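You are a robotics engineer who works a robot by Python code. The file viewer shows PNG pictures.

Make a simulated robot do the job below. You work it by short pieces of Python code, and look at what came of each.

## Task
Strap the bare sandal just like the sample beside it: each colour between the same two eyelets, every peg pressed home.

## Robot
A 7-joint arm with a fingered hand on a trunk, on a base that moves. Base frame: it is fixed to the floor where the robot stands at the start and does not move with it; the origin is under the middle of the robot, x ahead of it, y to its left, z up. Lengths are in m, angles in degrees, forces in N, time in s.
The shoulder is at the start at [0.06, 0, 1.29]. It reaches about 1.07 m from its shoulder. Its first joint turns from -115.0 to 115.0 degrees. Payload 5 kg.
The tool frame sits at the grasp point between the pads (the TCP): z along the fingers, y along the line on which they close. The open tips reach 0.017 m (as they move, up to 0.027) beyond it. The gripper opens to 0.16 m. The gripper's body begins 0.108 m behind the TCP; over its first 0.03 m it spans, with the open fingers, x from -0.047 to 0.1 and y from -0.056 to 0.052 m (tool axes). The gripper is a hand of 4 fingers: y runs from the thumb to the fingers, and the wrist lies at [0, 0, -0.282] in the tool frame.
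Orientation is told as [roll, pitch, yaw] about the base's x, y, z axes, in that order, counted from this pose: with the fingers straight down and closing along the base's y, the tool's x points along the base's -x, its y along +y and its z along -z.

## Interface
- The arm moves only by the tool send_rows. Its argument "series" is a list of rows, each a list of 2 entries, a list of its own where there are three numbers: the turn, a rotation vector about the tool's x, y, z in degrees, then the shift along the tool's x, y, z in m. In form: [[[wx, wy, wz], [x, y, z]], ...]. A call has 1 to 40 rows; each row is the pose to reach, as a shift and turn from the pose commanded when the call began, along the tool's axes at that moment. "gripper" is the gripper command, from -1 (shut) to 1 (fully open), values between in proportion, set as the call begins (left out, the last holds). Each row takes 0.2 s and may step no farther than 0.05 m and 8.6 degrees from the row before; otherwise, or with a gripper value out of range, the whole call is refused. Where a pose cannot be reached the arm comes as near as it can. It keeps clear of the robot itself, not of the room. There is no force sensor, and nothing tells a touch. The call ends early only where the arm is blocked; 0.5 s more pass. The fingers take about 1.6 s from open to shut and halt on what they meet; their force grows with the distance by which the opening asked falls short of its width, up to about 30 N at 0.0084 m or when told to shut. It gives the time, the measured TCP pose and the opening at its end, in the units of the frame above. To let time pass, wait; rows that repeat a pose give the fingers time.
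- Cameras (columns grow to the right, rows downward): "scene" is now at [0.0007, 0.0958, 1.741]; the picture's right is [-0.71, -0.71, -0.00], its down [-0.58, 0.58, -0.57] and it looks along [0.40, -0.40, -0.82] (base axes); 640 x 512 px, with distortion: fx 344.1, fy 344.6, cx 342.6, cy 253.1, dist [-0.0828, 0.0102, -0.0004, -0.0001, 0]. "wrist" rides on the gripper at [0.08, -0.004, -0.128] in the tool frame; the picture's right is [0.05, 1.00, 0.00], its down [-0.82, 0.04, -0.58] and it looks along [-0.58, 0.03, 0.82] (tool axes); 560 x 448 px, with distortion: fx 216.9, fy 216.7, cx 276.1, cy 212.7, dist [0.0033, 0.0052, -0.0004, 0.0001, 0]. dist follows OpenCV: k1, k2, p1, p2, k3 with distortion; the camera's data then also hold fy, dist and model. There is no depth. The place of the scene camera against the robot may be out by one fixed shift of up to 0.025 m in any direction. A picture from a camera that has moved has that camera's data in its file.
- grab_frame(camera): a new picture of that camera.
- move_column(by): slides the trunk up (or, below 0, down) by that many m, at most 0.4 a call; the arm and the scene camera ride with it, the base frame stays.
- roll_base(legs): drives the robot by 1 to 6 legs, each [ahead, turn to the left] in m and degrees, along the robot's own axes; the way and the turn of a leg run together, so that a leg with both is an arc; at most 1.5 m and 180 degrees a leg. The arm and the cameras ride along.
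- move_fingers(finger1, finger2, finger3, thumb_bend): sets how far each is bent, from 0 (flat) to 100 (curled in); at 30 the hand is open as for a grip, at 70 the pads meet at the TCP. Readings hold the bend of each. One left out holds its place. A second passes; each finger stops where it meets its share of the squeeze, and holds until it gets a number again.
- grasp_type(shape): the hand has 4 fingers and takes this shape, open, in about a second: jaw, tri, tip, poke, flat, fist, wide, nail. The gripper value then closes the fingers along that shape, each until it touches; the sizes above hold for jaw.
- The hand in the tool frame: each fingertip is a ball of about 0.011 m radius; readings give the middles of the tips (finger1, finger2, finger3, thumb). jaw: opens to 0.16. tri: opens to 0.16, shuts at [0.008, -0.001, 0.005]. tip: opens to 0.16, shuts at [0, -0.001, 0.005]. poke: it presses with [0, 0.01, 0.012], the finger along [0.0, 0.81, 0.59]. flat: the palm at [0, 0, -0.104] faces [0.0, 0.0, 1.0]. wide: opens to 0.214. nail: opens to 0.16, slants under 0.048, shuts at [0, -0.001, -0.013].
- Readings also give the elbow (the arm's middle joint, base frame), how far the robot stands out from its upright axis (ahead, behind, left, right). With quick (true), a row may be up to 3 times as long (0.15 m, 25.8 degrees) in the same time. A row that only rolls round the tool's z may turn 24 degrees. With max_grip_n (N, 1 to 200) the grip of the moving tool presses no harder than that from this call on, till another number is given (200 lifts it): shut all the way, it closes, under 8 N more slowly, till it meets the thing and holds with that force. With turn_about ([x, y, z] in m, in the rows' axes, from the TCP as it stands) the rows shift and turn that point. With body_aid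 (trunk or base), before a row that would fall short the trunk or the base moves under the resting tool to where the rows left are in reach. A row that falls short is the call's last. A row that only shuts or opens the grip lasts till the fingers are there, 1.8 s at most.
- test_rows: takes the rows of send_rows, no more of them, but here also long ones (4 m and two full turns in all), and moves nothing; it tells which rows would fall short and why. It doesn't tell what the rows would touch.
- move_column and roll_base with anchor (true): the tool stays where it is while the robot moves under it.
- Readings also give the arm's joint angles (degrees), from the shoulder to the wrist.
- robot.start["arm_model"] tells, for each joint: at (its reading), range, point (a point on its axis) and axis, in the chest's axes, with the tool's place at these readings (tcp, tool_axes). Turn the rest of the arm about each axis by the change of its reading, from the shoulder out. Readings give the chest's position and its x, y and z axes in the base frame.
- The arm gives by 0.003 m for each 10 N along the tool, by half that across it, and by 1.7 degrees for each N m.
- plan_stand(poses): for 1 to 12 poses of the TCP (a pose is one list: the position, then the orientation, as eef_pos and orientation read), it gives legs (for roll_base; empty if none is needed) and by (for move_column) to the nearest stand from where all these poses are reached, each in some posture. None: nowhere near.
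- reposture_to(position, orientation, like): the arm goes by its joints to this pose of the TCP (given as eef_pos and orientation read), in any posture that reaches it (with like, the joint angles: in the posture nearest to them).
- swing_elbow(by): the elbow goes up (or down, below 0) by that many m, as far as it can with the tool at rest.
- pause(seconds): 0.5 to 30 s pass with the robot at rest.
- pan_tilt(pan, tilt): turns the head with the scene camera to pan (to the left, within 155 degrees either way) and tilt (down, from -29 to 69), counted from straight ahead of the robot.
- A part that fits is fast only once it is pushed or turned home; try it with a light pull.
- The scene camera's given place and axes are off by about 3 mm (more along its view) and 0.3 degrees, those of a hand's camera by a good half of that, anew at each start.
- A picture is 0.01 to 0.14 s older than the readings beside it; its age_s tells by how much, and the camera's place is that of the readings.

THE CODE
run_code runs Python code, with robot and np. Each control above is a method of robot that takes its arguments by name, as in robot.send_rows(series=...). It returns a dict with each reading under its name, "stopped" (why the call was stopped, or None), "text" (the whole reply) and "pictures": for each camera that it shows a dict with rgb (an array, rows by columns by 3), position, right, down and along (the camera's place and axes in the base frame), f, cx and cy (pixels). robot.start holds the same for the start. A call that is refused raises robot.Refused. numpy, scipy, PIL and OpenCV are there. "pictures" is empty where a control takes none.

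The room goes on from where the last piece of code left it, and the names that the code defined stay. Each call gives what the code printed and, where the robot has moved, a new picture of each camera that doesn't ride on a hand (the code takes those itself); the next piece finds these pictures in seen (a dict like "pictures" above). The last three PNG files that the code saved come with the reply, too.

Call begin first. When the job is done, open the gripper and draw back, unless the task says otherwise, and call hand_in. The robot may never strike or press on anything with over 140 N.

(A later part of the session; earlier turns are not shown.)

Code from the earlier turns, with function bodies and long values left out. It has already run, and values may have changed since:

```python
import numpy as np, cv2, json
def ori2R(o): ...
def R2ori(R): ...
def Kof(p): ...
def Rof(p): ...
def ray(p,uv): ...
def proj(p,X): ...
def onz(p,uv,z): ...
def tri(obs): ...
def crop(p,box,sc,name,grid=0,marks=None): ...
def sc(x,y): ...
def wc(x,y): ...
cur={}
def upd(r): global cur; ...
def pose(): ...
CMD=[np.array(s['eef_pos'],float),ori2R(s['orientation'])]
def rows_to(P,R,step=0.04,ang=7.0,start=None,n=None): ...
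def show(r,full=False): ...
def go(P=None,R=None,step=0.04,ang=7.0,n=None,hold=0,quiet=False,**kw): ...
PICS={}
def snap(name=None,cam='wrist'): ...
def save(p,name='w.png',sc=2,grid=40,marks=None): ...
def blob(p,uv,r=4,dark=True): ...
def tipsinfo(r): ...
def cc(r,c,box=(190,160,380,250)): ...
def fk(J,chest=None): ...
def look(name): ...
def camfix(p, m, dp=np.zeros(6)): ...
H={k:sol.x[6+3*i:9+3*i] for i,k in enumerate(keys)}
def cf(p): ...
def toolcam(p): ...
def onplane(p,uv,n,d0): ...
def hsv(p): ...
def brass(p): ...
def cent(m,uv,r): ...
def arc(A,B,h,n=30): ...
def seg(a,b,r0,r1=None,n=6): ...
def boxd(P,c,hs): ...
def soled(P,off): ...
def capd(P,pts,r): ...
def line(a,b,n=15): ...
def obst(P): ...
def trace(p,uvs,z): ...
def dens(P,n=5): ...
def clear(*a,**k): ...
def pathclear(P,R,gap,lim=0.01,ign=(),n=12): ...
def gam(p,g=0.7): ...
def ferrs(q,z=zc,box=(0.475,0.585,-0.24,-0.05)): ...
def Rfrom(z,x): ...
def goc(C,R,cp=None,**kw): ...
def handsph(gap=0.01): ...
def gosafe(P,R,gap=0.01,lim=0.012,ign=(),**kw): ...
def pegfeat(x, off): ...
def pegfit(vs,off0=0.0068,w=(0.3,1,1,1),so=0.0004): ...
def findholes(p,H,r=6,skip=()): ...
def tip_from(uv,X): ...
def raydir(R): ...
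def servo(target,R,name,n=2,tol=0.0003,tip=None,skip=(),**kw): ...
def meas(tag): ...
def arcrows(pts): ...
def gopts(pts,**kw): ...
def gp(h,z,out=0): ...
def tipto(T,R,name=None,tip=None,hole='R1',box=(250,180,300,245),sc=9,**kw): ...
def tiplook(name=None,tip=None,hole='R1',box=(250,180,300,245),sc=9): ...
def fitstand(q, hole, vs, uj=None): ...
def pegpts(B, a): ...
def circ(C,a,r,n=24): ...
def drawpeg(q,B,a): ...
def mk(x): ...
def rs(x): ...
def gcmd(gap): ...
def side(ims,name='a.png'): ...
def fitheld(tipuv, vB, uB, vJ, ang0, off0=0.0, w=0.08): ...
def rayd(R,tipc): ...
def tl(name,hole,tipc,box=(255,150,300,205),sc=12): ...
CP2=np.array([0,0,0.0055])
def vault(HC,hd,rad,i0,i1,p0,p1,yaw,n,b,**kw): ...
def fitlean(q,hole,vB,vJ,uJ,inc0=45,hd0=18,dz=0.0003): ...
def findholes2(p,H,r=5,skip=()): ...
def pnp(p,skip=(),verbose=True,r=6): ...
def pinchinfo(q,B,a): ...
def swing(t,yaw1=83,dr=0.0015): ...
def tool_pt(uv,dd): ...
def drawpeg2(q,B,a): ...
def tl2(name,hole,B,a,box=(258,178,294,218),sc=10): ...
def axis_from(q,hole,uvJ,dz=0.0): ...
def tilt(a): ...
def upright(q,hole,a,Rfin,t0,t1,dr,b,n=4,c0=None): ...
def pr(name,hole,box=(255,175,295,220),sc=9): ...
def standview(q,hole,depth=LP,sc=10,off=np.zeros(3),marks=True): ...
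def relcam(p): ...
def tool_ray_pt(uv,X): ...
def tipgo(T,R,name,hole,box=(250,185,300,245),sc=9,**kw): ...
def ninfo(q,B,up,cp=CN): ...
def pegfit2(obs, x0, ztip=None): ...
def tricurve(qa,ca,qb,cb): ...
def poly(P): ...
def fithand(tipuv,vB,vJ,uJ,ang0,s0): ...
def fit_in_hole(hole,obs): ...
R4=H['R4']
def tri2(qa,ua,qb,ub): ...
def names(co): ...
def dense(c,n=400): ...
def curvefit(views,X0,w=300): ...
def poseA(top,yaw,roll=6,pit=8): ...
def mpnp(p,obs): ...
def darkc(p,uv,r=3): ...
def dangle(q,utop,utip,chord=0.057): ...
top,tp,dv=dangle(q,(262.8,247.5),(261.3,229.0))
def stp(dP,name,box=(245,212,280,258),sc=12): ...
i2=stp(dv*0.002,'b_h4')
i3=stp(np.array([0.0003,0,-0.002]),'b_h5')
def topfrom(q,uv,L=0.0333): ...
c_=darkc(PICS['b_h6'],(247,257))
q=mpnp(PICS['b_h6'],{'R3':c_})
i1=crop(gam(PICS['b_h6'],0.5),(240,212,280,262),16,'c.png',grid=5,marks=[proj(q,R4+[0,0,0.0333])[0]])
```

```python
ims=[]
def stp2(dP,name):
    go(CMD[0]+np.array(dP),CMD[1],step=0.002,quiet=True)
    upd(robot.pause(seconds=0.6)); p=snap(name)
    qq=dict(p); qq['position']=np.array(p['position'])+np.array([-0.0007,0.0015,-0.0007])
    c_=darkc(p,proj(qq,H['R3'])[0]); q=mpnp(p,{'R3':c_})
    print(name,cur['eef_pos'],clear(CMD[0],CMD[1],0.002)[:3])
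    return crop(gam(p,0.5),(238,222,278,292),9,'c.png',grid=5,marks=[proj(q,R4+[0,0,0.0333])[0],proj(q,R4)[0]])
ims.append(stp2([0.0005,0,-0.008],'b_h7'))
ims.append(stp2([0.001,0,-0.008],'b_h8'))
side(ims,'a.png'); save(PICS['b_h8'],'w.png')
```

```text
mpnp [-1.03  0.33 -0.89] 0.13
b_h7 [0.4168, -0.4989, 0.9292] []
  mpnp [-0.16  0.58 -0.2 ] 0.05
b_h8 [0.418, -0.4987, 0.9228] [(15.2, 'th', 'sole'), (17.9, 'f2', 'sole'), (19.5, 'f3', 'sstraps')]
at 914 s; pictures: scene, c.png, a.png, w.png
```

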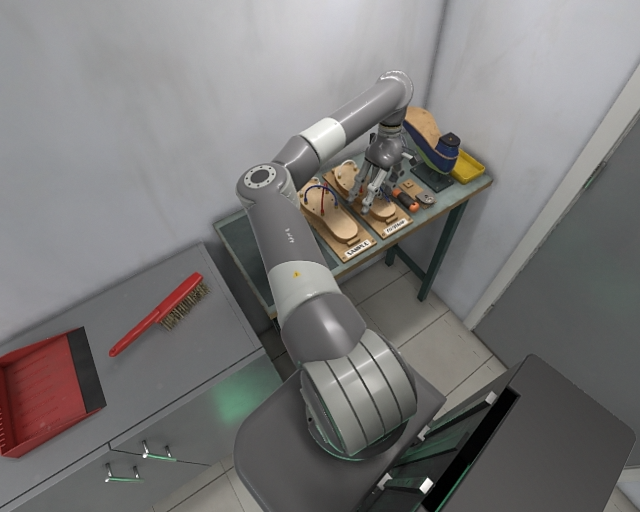

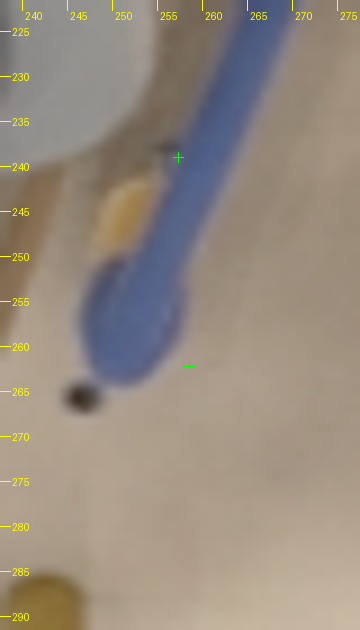

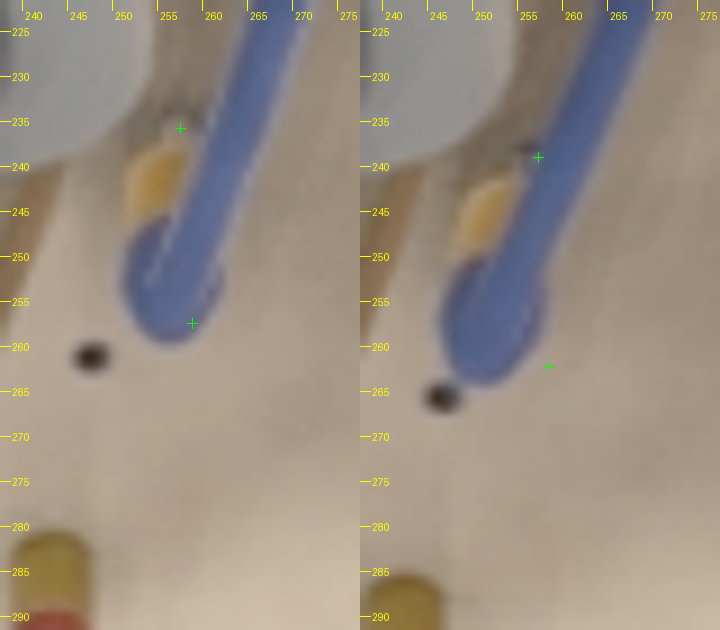

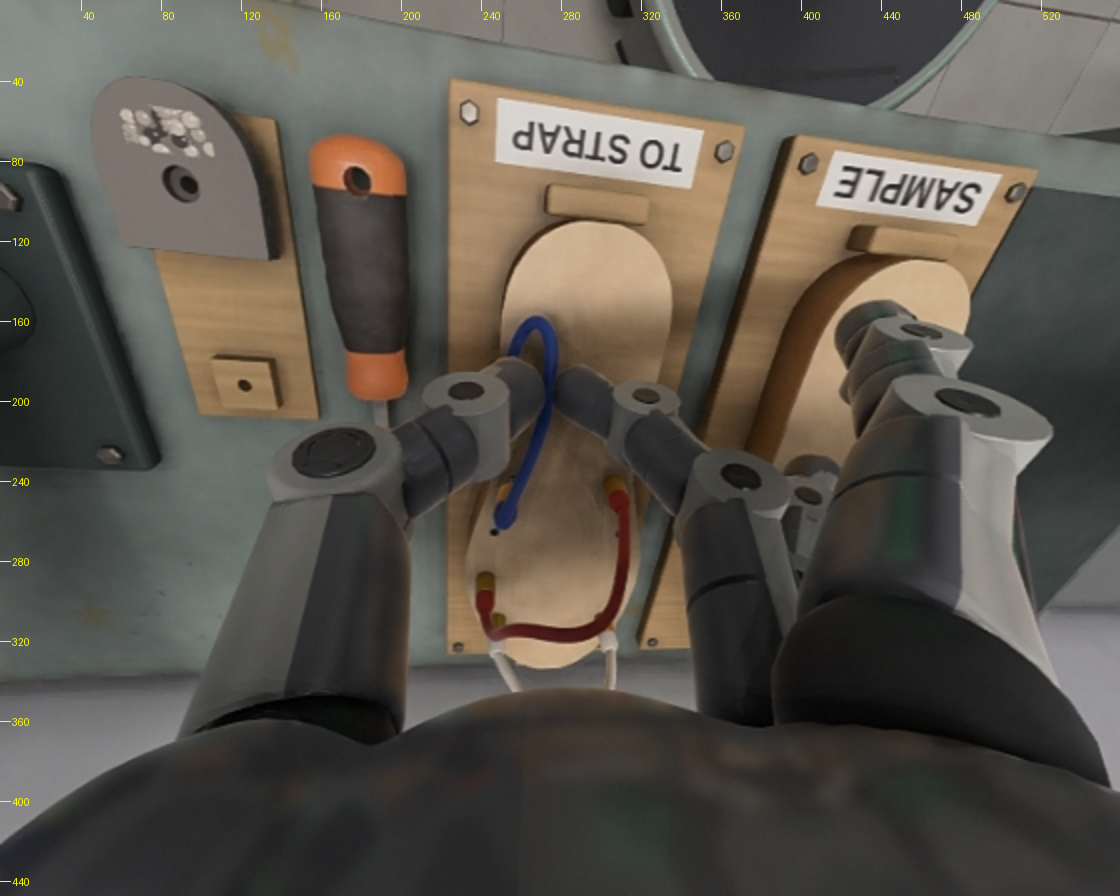

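```python
ims=[]
ims.append(stp2([0.001,0.006,-0.003],'b_h9'))
ims.append(stp2([0.001,0.004,-0.005],'b_h10'))
side(ims,'a.png'); save(PICS['b_h10'],'w.png')
```

```text
mpnp [-0.13  1.39 -0.31] 0.12
b_h9 [0.4189, -0.4926, 0.9187] [(12.2, 'th', 'sole'), (14.9, 'f2', 'sole'), (17.9, 'f3', 'sstraps')]
  mpnp [-0.35  0.39 -0.38] 0.05
b_h10 [0.4204, -0.4889, 0.9144] [(7.2, 'th', 'sole'), (9.9, 'f2', 'sole'), (16.6, 'f3', 'sstraps')]
at 918 s; pictures: scene, c.png, a.png, w.png
```

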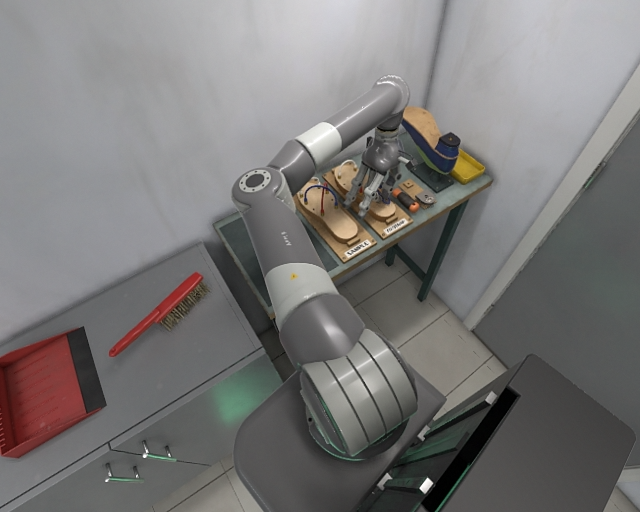

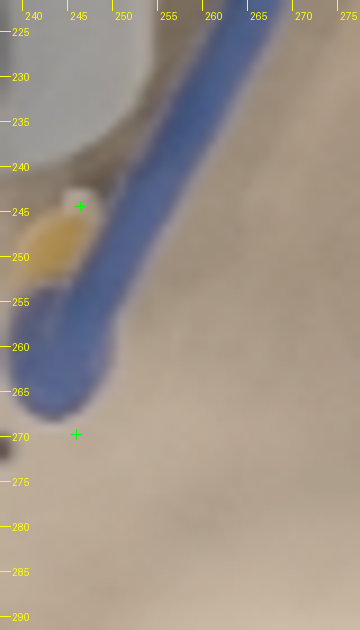

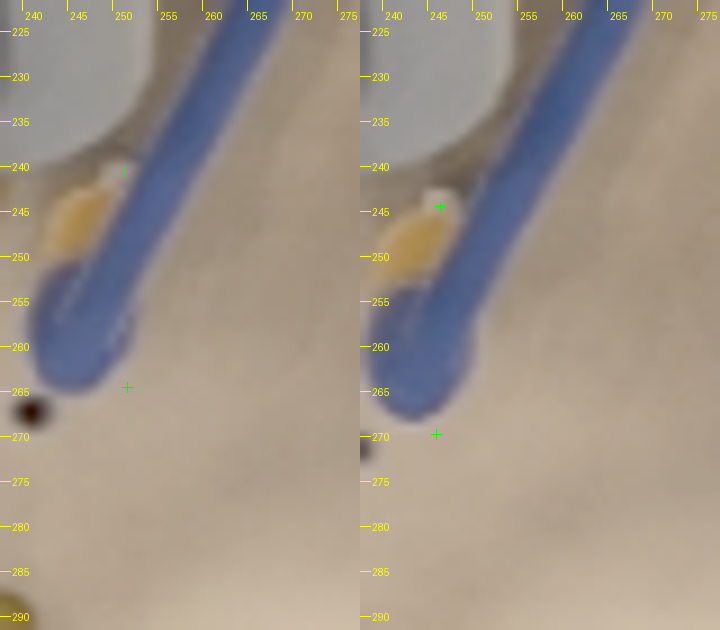

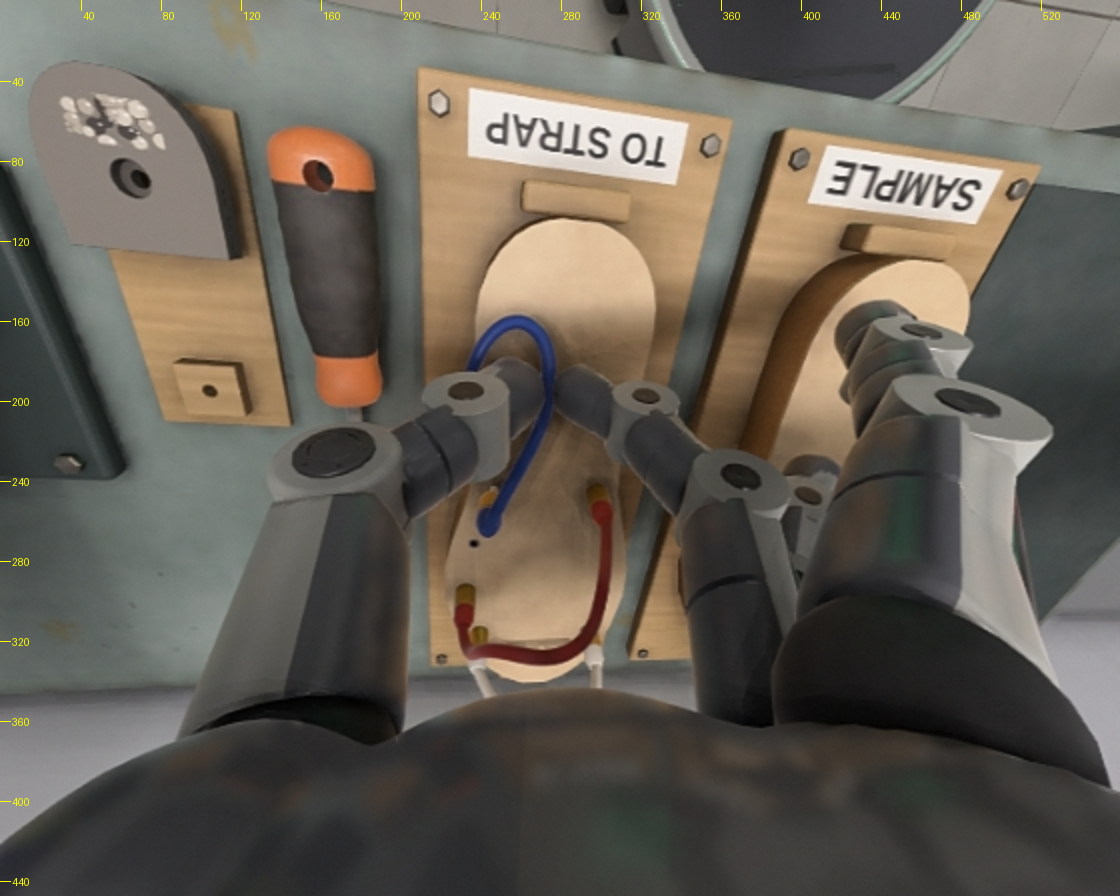

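```python
def stp2(dP,name,box=(225,222,275,292)):
    go(CMD[0]+np.array(dP),CMD[1],step=0.002,quiet=True)
    upd(robot.pause(seconds=0.6)); p=snap(name)
    qq=dict(p); qq['position']=np.array(p['position'])+np.array([-0.0004,0.0008,-0.0004])
    print(name,cur['eef_pos'],clear(CMD[0],CMD[1],0.002)[:3])
    return crop(gam(p,0.5),box,12,'c.png',grid=5,marks=[proj(qq,R4+[0,0,0.0333])[0],proj(qq,R4)[0],proj(qq,H['R3'])[0]])
stp2([0.005,0.001,-0.003],'b_h11'); save(PICS['b_h11'],'w.png')
```

```text
b_h11 [0.4247, -0.4883, 0.9113] [(4.2, 'th', 'sole'), (6.9, 'f2', 'sole'), (11.4, 'f3', 'sstraps')]
at 919 s; pictures: scene, c.png, w.png
```

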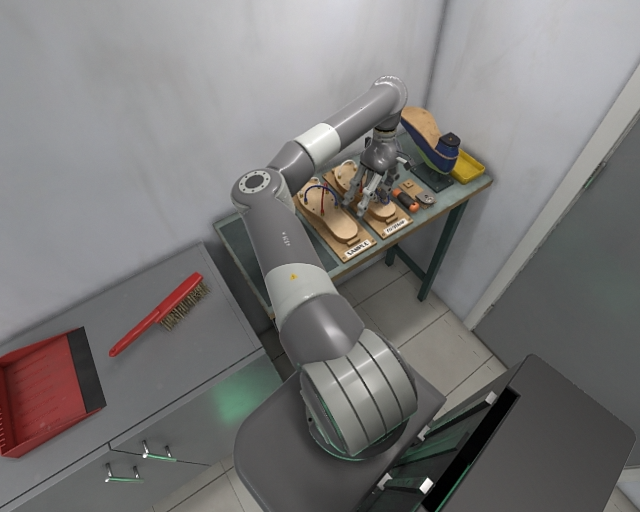

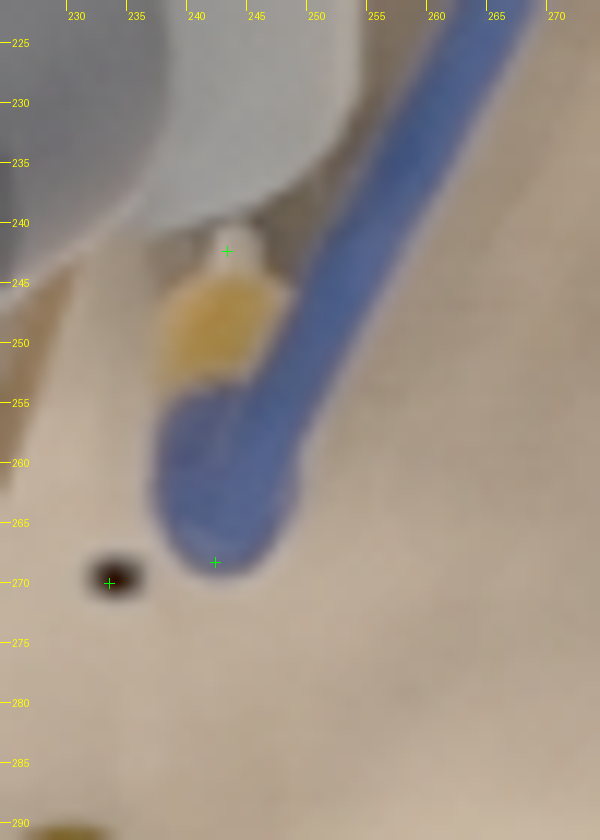

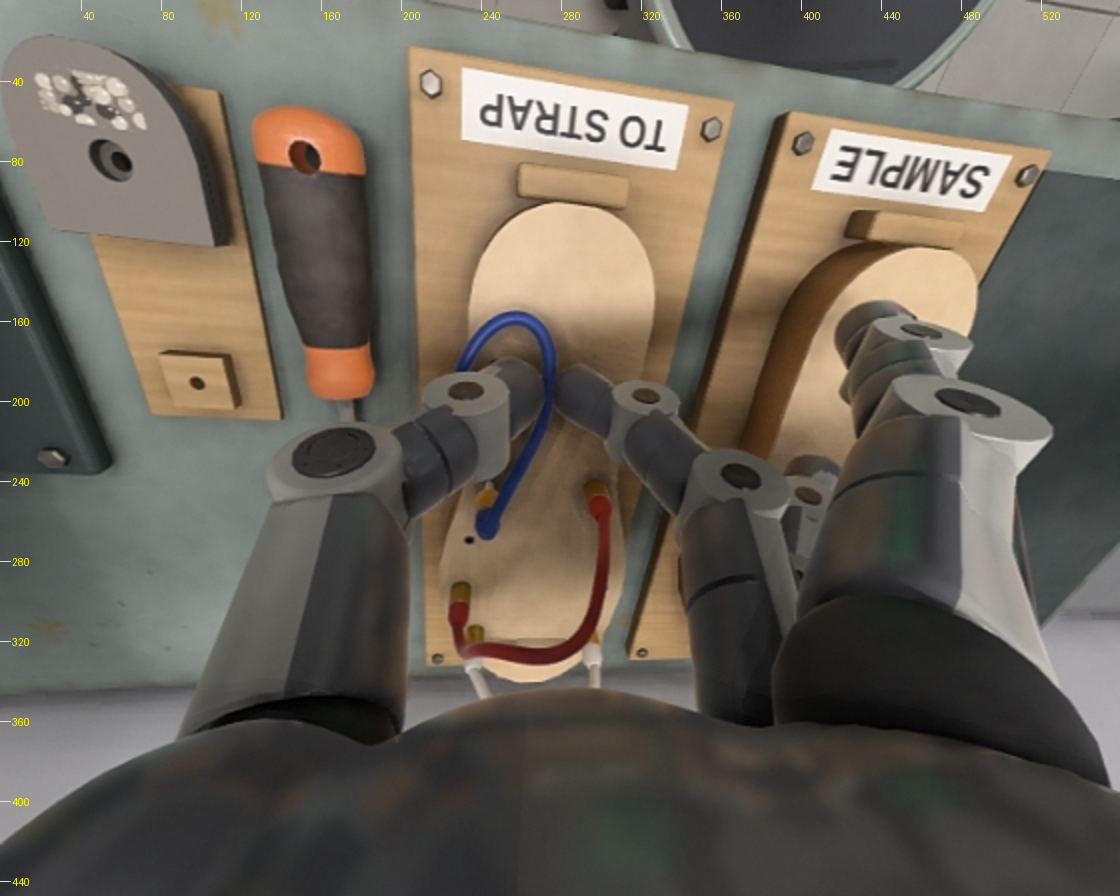

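```python
go(CMD[0],CMD[1],n=1,hold=5,gripper=-0.86,max_grip_n=200)
upd(robot.pause(seconds=0.8)); p=snap('b_r1'); tipsinfo(cur)
save(p,'w.png'); crop(gam(p,0.5),(215,150,295,292),6,'c.png',grid=10)
```

```text
t 921.4 pos [0.4247, -0.4883, 0.9113] ori [5.9, 7.9, -5.3] gap 0.0116 stop None | err mm [ 1.2 -1.1  0. ] [-0.1 -0.1 -0.3] J [13.3, 96.2, -97.2, 78.3, 44.4, 128.0, 137.9]
tip gap 0.0116 bend [1.0, 67.0, 3.0, 67.0] [[0.0305, 0.1249, -0.0149], [0.0004, 0.0165, 0.0065], [-0.0306, 0.1221, -0.0115], [0.0003, -0.0184, 0.0052]]
at 922 s; pictures: scene, w.png, c.png
```

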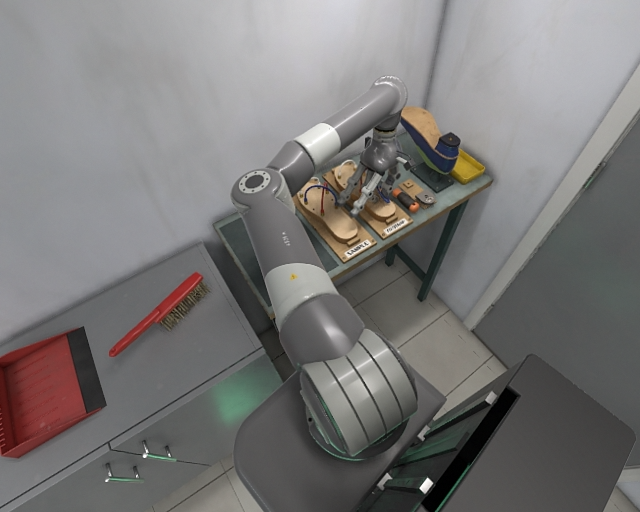

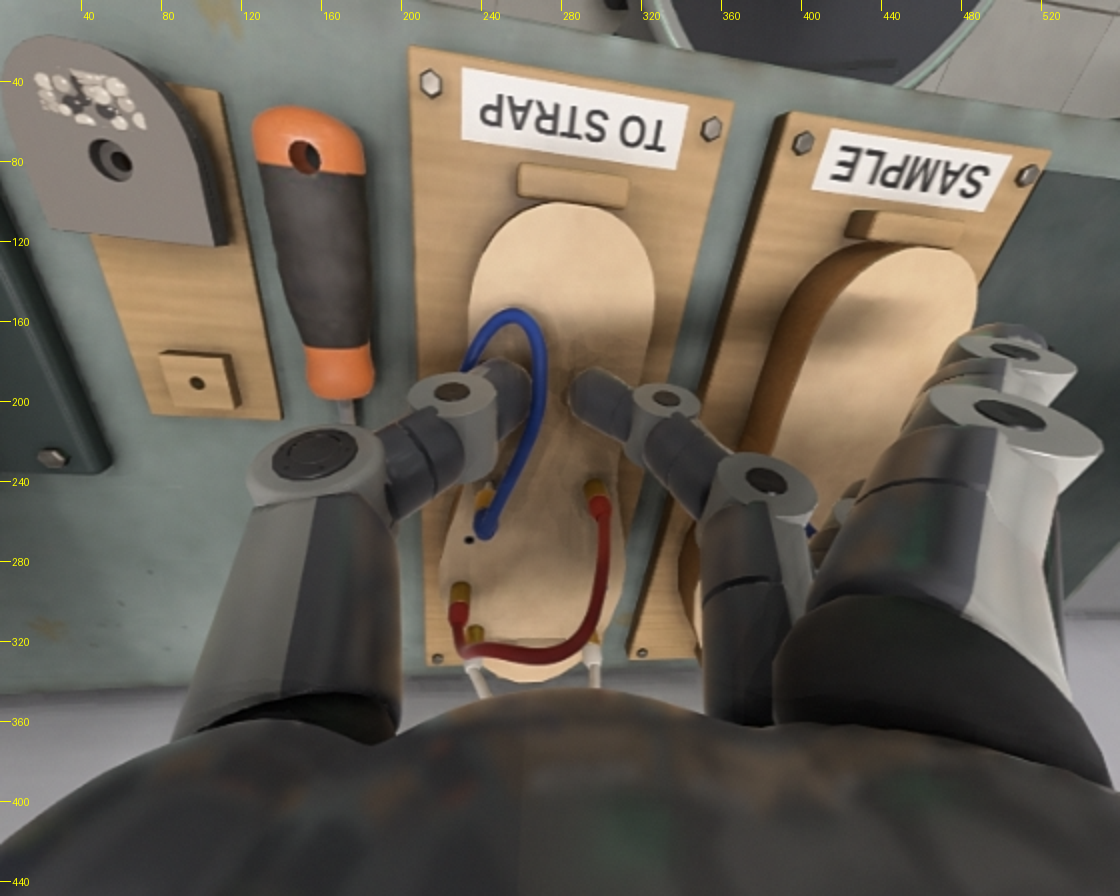

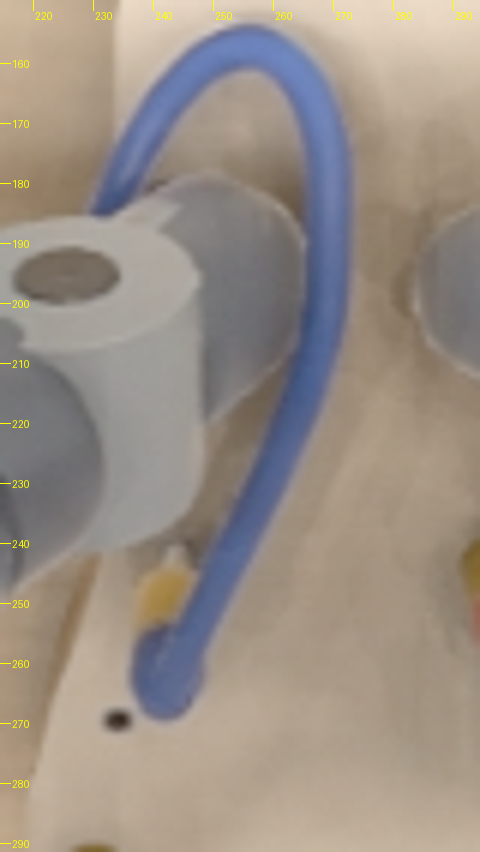

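```python
go(CMD[0]+np.array([0,-0.003,0]),CMD[1],step=0.001,quiet=True)
upd(robot.pause(seconds=0.8)); p=snap('b_r2'); print(cur['eef_pos'])
i1=crop(gam(PICS['b_r1'],0.5),(215,140,305,292),6,'c.png',grid=10)
i2=crop(gam(p,0.5),(215,140,305,292),6,'c.png',grid=10)
side([i1,i2],'a.png')
s=snap('s9','scene'); crop(gam(s,0.8),(345,160,425,230),12,'s.png',grid=10)
```

```text
[0.4241, -0.4897, 0.9106]
at 924 s; pictures: scene, c.png, a.png, s.png
```

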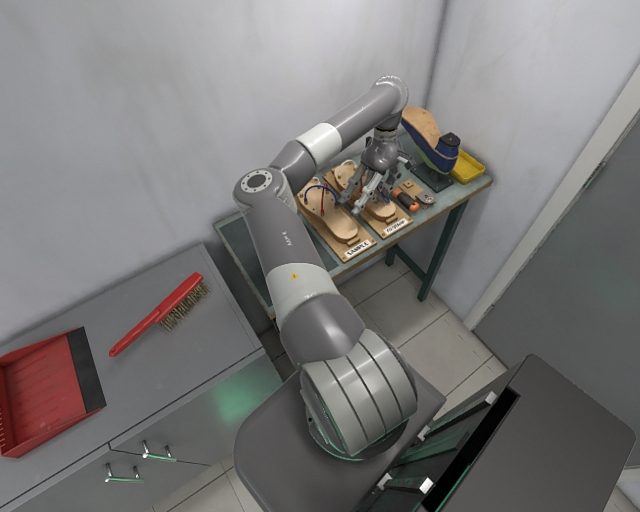

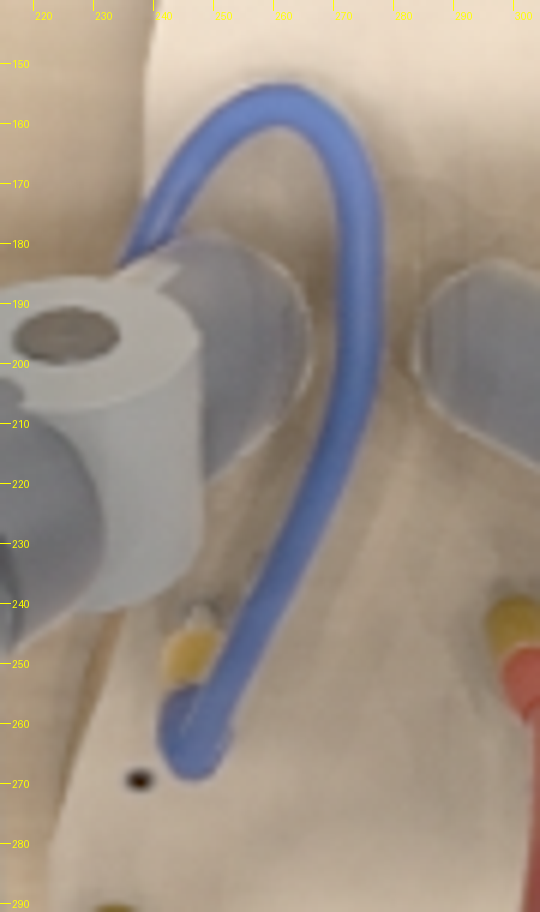

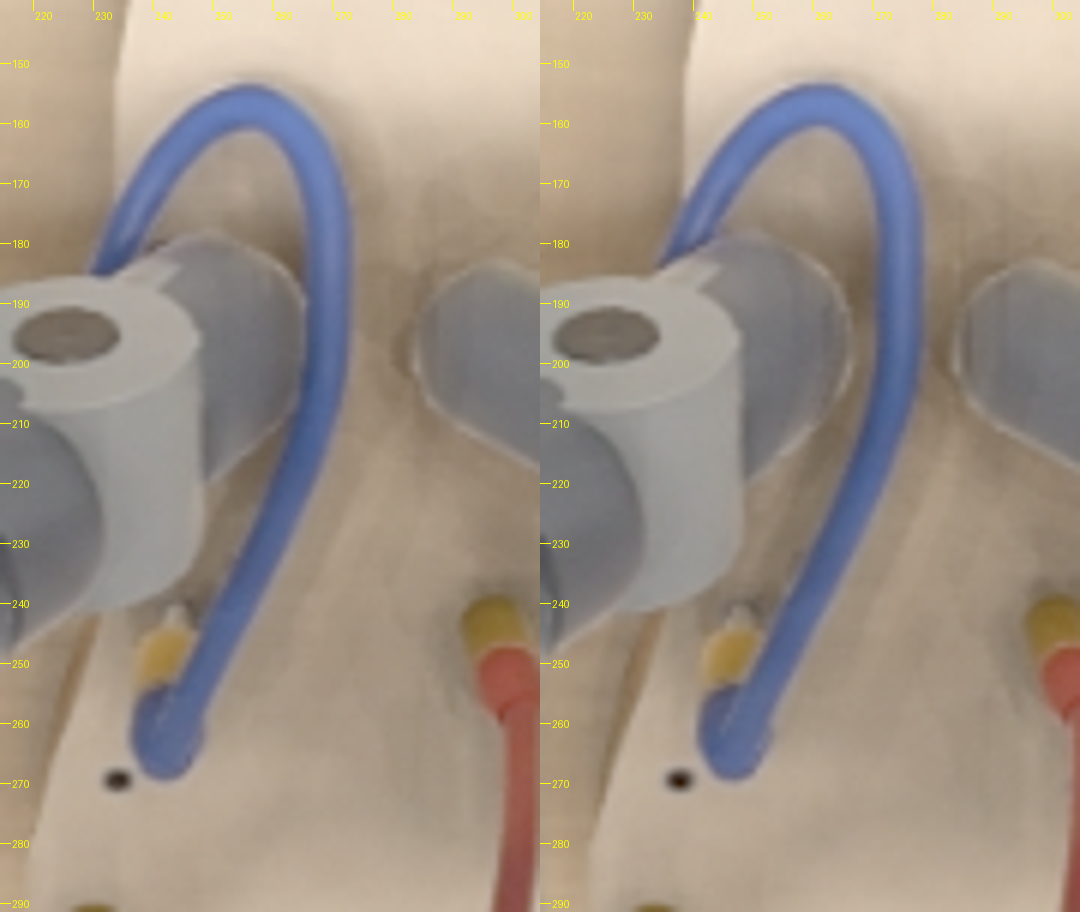

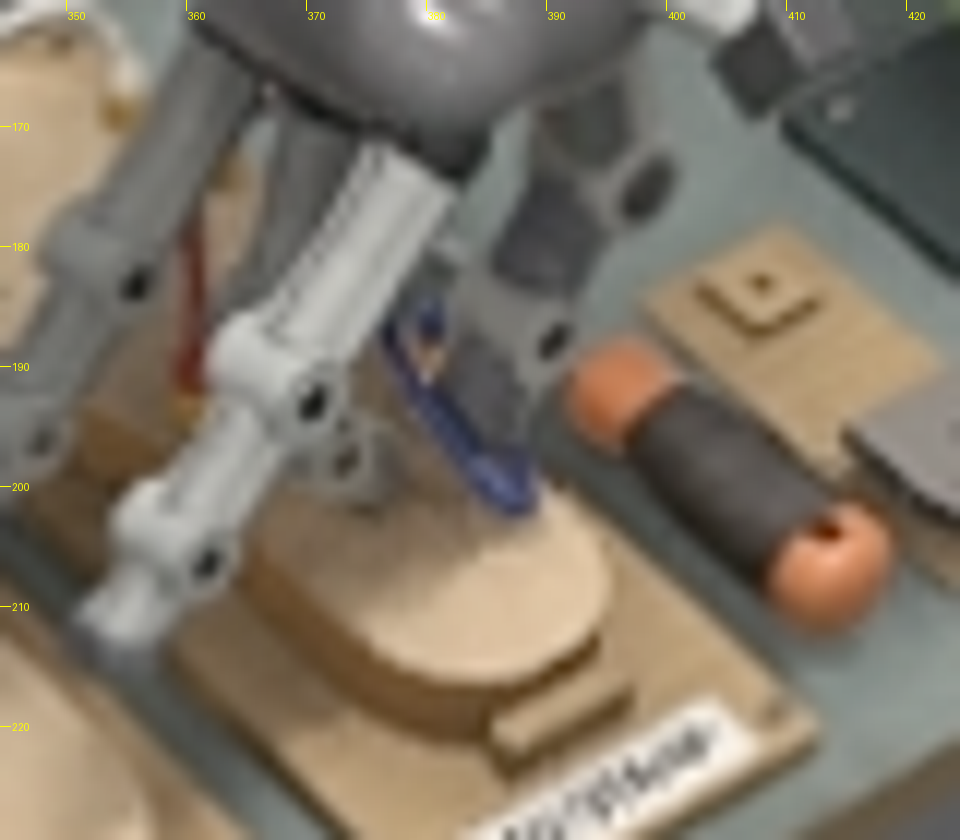

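```python
go(CMD[0]+np.array([0,0,0.02]),CMD[1],step=0.003,quiet=True,gripper=-0.82)
p=look('b_r3'); q6=pnp(p); save(p,'w1.png')
go(CMD[0]+np.array([0,0,0.035]),CMD[1],step=0.008,quiet=True)
gosafe(np.array([0.475,-0.505,0.985]),[0,0,20],gap=0.015,step=0.012,ang=5,lim=0.008)
p=look('b_r4'); q7=pnp(p); save(p,'w.png')
```

```text
t 926.4 pos [0.4225, -0.4904, 0.9304] ori [5.9, 7.9, -5.3] gap 0.014 stop None | err mm [-1.  -0.2 -0.9] [-0.1 -0.1 -0.3] J [13.8, 94.0, -97.2, 77.5, 41.8, 128.7, 137.4]
  pnp ['R3'] d mm [-0.52  0.76 -0.5 ] deg [0.02 0.03 0.01] max res 0.01
t 929.4 pos [0.4765, -0.5062, 0.9852] ori [0.0, 0.1, 19.9] gap 0.014 stop None | err mm [ 1.5 -1.2  0.2] [-0.   0.1 -0.1] J [11.6, 87.5, -97.1, 77.3, 48.0, 120.4, 119.9]
t 930.0 pos [0.476, -0.5067, 0.9854] ori [0.0, 0.1, 19.9] gap 0.014 stop None | err mm [ 1.  -1.7  0.4] [-0.   0.1 -0.1] J [11.7, 87.4, -97.0, 77.2, 47.9, 120.4, 119.8]
  pnp ['R3', 'L2'] d mm [-0.61  0.17 -0.53] deg [ 0.01  0.04 -0.05] max res 0.04
at 930 s; pictures: scene, w1.png, w.png
```

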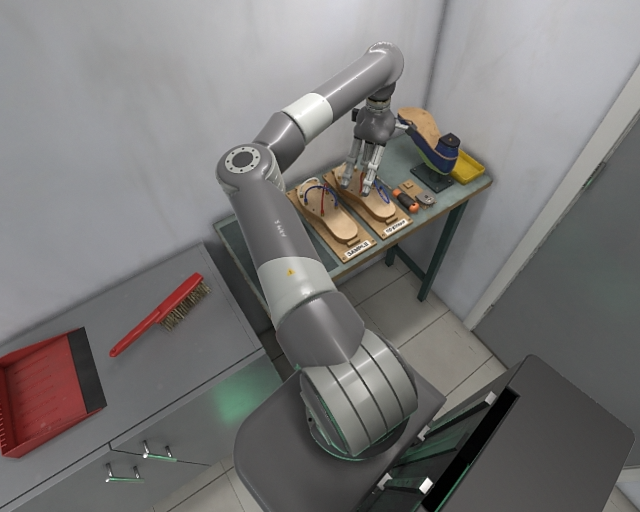

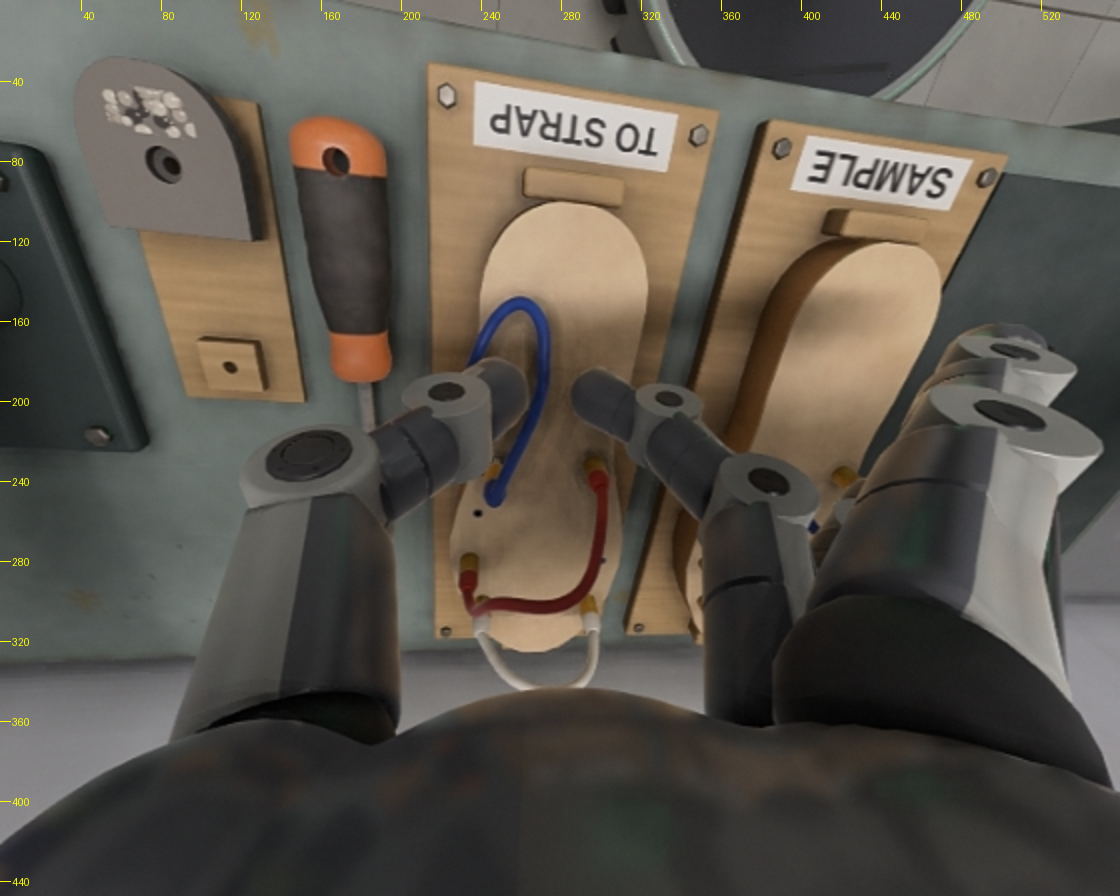

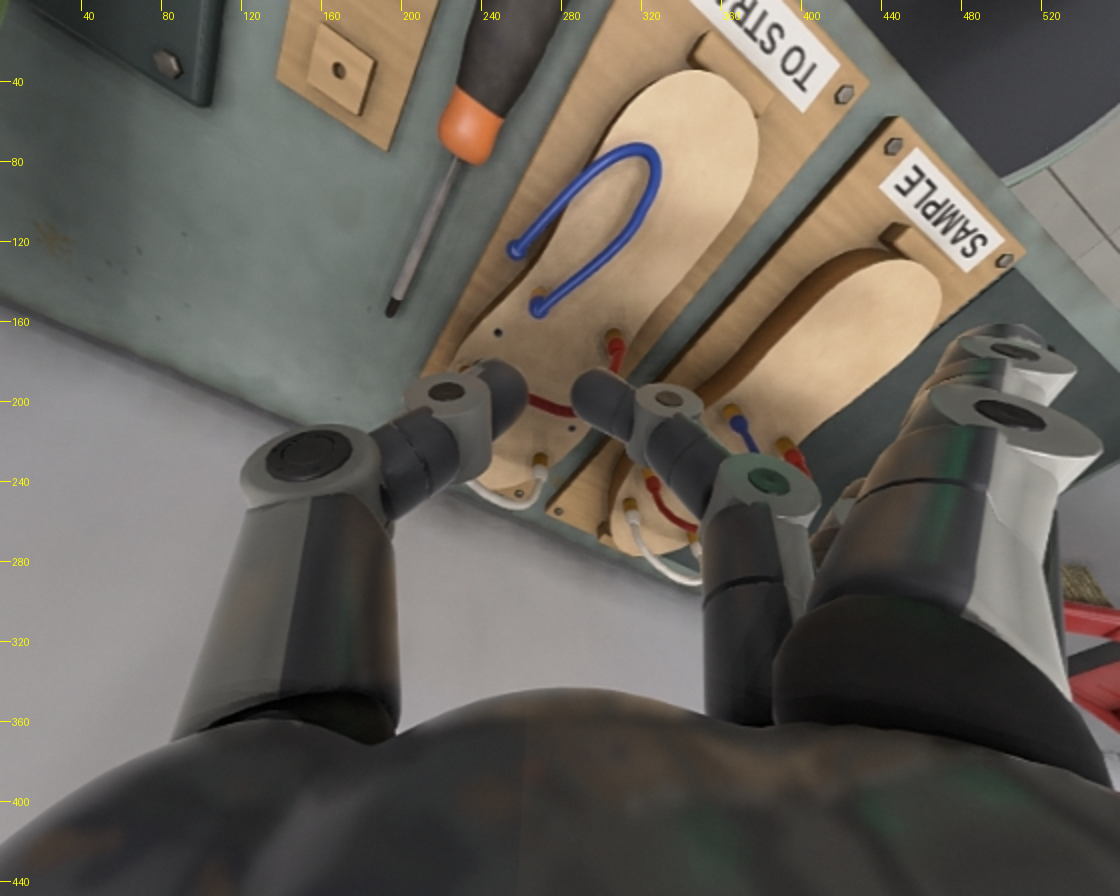

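```python
for o_ in ([0,-8,5],[3,-8,8],[3,-12,5],[3,-15,0],[0,-8,12]):
    R=ori2R(o_); print(o_,clear(R4+[0,0,0.0255]-R@CP2,R,0.02)[:4],clear(R4+[0,0,0.014]-R@CP2,R,0.008)[:5])
gosafe(np.array([0.435,-0.515,0.965]),[0,-28,10],gap=0.015,step=0.012,ang=5,lim=0.008)
p=look('b_r5'); q8=pnp(p); save(p,'w.png')
i1=crop(gam(PICS['b_r4'],0.6),(245,105,295,170),10,'c.png',grid=5,marks=[proj(q7,R4)[0]])
uv_=proj(q8,R4)[0]; print(uv_)
i2=crop(gam(p,0.6),(int(uv_[0])-35,int(uv_[1])-30,int(uv_[0])+20,int(uv_[1])+35),10,'c.png',grid=5,marks=[uv_])
side([i1,i2],'a.png')
```

```text
[0, -8, 5] [(-0.9, 'f3', 'sstraps'), (4.2, 'f2', 'red'), (13.9, 'f2', 'sole'), (17.1, 'th', 'sole')] [(-3.6, 'f3', 'sstraps'), (2.4, 'f2', 'sole'), (3.2, 'f2', 'red'), (4.3, 'th', 'sole')]
[3, -8, 8] [(5.9, 'f3', 'sstraps'), (6.9, 'f2', 'red'), (15.0, 'f2', 'sole'), (15.8, 'th', 'sole')] [(2.8, 'f3', 'sstraps'), (3.2, 'f2', 'sole'), (3.4, 'th', 'sole'), (5.7, 'f2', 'red')]
[3, -12, 5] [(4.3, 'f3', 'sstraps'), (6.2, 'f2', 'red'), (15.0, 'f2', 'sole'), (16.0, 'th', 'sole')] [(0.6, 'f3', 'sstraps'), (3.2, 'f2', 'sole'), (3.6, 'th', 'sole'), (5.3, 'f2', 'red')]
[3, -15, 0] [(1.9, 'f3', 'sstraps'), (4.1, 'f2', 'red'), (15.0, 'f2', 'sole'), (16.4, 'th', 'sole')] [(-0.6, 'f3', 'sstraps'), (3.2, 'f2', 'sole'), (3.6, 'f2', 'red'), (3.8, 'th', 'sole')]
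[0, -8, 12] [(8.4, 'f2', 'red'), (9.8, 'f3', 'sstraps'), (13.9, 'f2', 'sole'), (16.5, 'th', 'sole')] [(2.4, 'f2', 'sole'), (3.9, 'th', 'sole'), (7.0, 'f2', 'red'), (7.5, 'f3', 'sstraps'), (15.0, 'f1', 'sole')]
t 931.6 pos [0.4354, -0.515, 0.9646] ori [-0.3, -27.7, 10.0] gap 0.014 stop None | err mm [ 0.4  0.  -0.4] [-0.3  0.2 -0.1] J [18.2, 82.5, -85.5, 93.9, 63.9, 123.4, 106.7]
t 932.2 pos [0.435, -0.515, 0.964] ori [0.0, -28.1, 10.0] gap 0.014 stop None | err mm [ 0.  0. -1.] [ 0.  -0.1  0. ] J [18.5, 82.4, -85.2, 93.6, 63.7, 123.6, 106.6]
  pnp ['R3', 'L3'] d mm [-0.38 -0.03 -0.7 ] deg [ 0.05  0.03 -0.05] max res 0.06
[270.40015038 152.11403153]
at 932 s; pictures: scene, w.png, c.png, a.png
```

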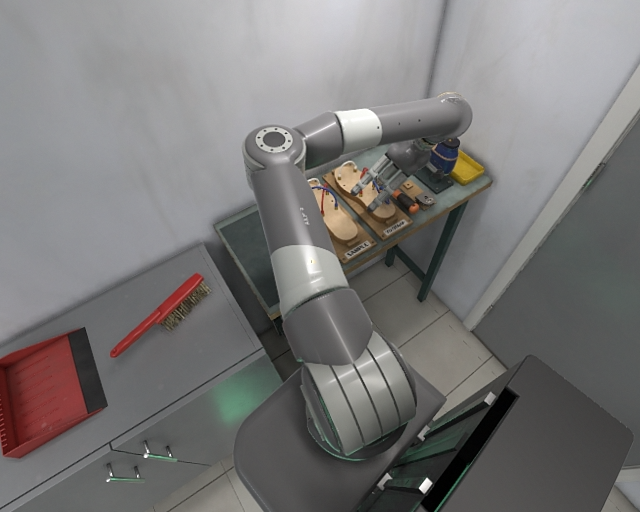

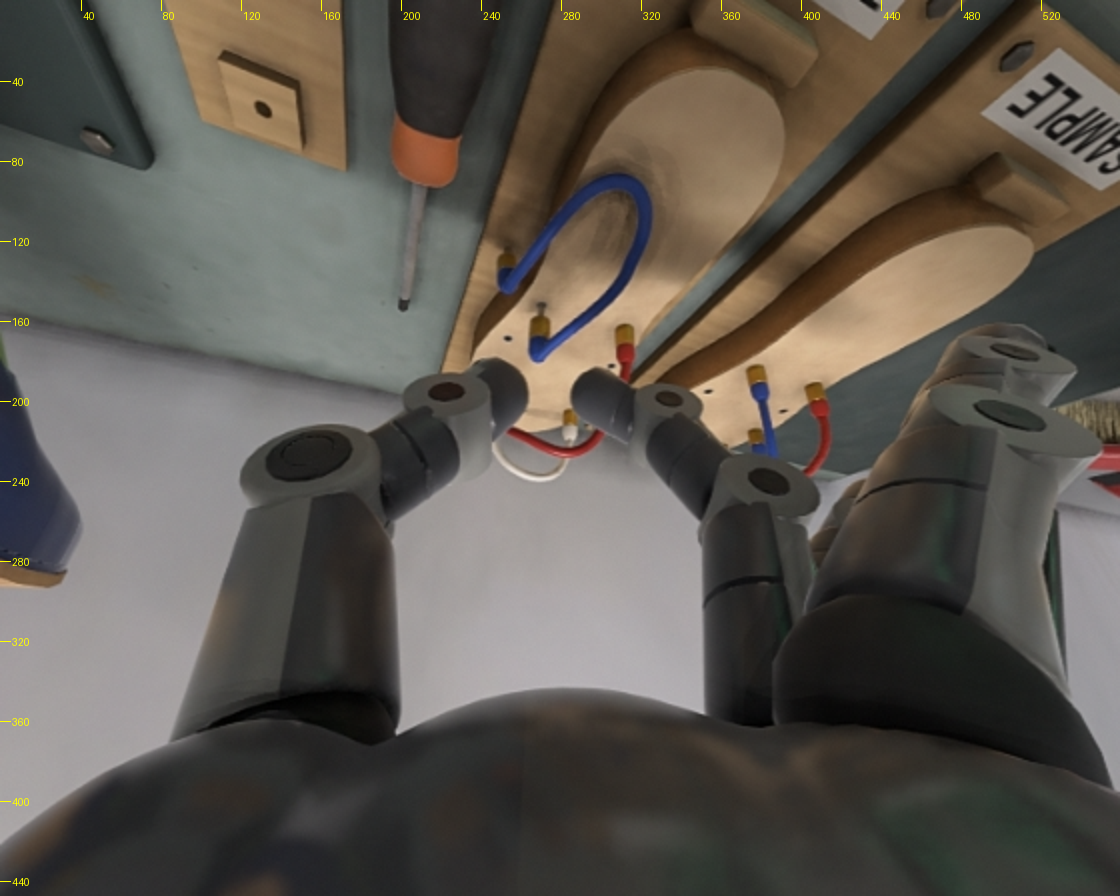

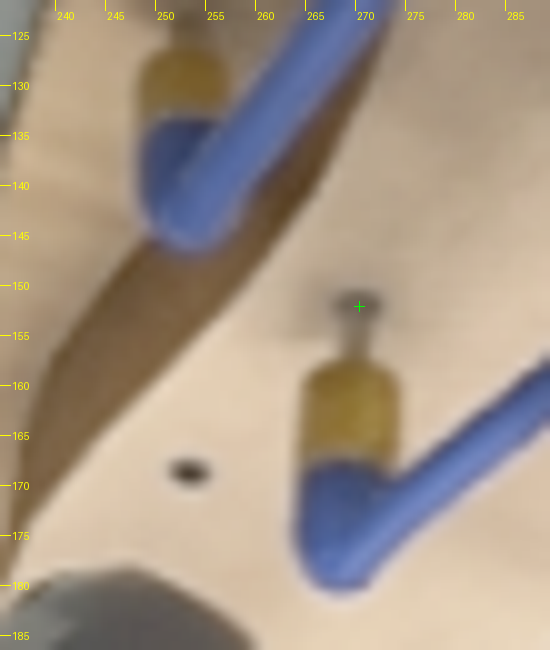

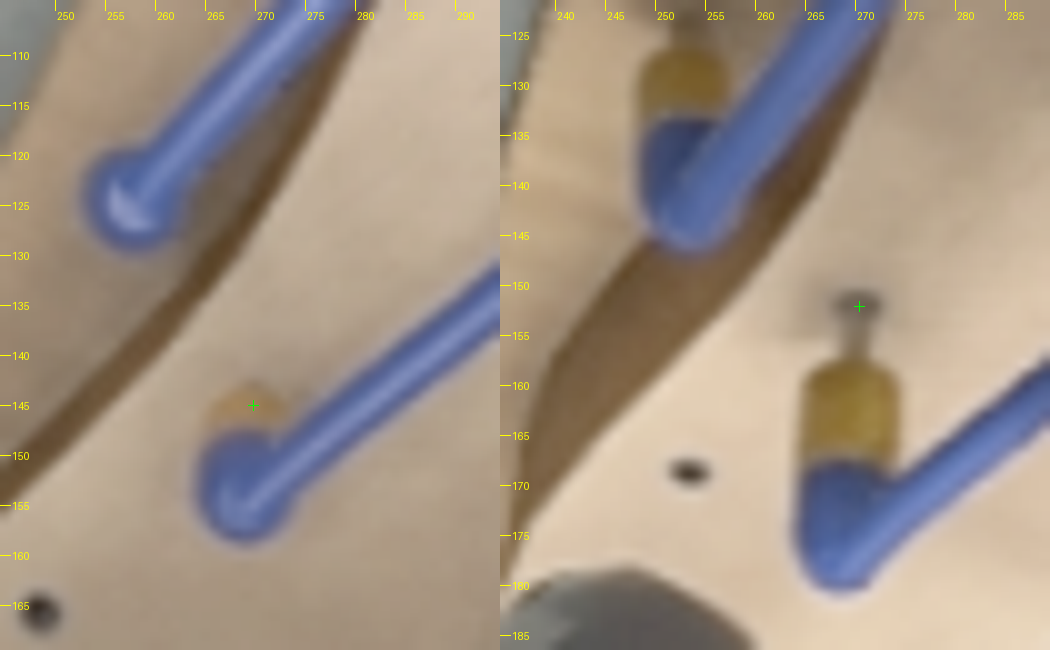

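```python
At_,e=tri2(q7,(268.3,155.0),q8,(268.5,177.5)); print('A top',((At_-R4)*1000).round(1),e)
Am_,e=tri2(q7,(269.0,152.4),q8,(269.0,173.0)); print('A boot',((Am_-R4)*1000).round(1),e)
Ab_,e=tri2(q7,(269.3,147.0),q8,(269.6,159.8)); print('A ferrule bottom',((Ab_-R4)*1000).round(1),e)
Bt_,e=tri2(q7,(257.6,125.0),q8,(253.0,143.3)); print('B top',Bt_.round(4),e)
Bb_,e=tri2(q7,(257.6,123.8),q8,(253.0,128.3)); print('B ferrule bottom',Bb_.round(4),e)
```

```text
A top [-0.5 -0.8 31.4] 0.15335517678956798
A boot [-1.5 -0.7 26.9] 0.09731163777485591
A ferrule bottom [-1.4 -0.7 11.1] 0.1612487858464834
B top [ 0.4539 -0.5337  0.8962] 0.21186224763706918
B ferrule bottom [ 0.4585 -0.5343  0.8726] 1.2672244355365805
at 932 s; pictures: none, as the robot has not moved
```

```python
Rp=ori2R([2,-8,10])
Cg=R4+np.array([-0.0009,-0.0006,0.026])
gosafe(Cg-Rp@CP2+[0,0,0.035],Rp,gap=0.018,step=0.012,ang=5,lim=0.002,gripper=-0.78)
p=look('b_p0'); q=pnp(p); bq=q['P']-CMD[0]; print(bq)
go(Cg-Rp@CP2-bq+[0,0,0.012],Rp,step=0.006)
p=look('b_p1'); q=pnp(p); bq=q['P']-CMD[0]; print(bq)
i1=crop(gam(p,0.5),(245,160,305,220),9,'c.png',grid=5,marks=[proj(q,R4)[0],proj(q,Cg)[0],proj(q,q['P']+q['R']@CP2)[0]])
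go(Cg-Rp@CP2-bq,Rp,step=0.004)
p=look('b_p2'); q=pnp(p); print((q['P']+q['R']@CP2-Cg).round(4))
i2=crop(gam(p,0.5),(245,160,305,220),9,'c.png',grid=5,marks=[proj(q,R4)[0],proj(q,Cg)[0],proj(q,q['P']+q['R']@CP2)[0]])
side([i1,i2],'a.png'); save(p,'w.png')
```

```text
t 933.5 pos [0.468, -0.5151, 0.9536] ori [1.9, -8.0, 10.1] gap 0.0165 stop None | err mm [ 0.2  0.9 -1.4] [-0.1 -0.   0.1] J [15.0, 89.4, -94.5, 79.6, 55.6, 121.8, 124.0]
t 934.1 pos [0.4679, -0.515, 0.9537] ori [1.8, -8.1, 10.2] gap 0.0165 stop None | err mm [ 0.1  1.  -1.3] [-0.2 -0.1  0.2] J [15.0, 89.4, -94.5, 79.8, 55.7, 121.8, 123.9]
  pnp ['L2'] d mm [-0.38 -0.22 -0.48] deg [-0.02  0.03  0.  ] max res 0.01
[-0.0008083  -0.00062853 -0.00113527]
t 935.4 pos [0.4694, -0.5153, 0.9334] ori [1.9, -8.1, 10.1] gap 0.0165 stop None | err mm [0.8 0.1 0.2] [-0.1 -0.1  0.1] J [14.8, 91.3, -93.8, 79.9, 58.4, 120.2, 124.8]
t 936.0 pos [0.4695, -0.5154, 0.9331] ori [1.8, -8.1, 10.1] gap 0.0165 stop None | err mm [ 0.9 -0.  -0.1] [-0.2 -0.1  0.1] J [14.8, 91.4, -93.8, 79.8, 58.5, 120.2, 124.9]
  pnp ['L2'] d mm [-0.5  -0.15 -0.68] deg [-0.02  0.03  0.01] max res 0.02
[-0.00053772 -0.0010691  -0.00070595]
t 937.0 pos [0.4698, -0.5157, 0.9205] ori [1.9, -8.1, 10.1] gap 0.0165 stop None | err mm [ 1.5 -0.8 -0.2] [-0.1 -0.1  0.1] J [14.8, 92.3, -93.3, 80.0, 59.8, 119.3, 125.2]
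t 937.6 pos [0.4698, -0.5156, 0.9206] ori [1.8, -8.1, 10.1] gap 0.0165 stop None | err mm [ 1.5 -0.7 -0.1] [-0.2 -0.1  0.1] J [14.8, 92.3, -93.3, 80.0, 59.8, 119.3, 125.2]
  pnp ['L2'] d mm [-0.57  0.26 -0.47] deg [-0.01  0.03  0.02] max res 0.01
[0.0002 0.0001 0.0002]
at 938 s; pictures: scene, c.png, a.png, w.png
```

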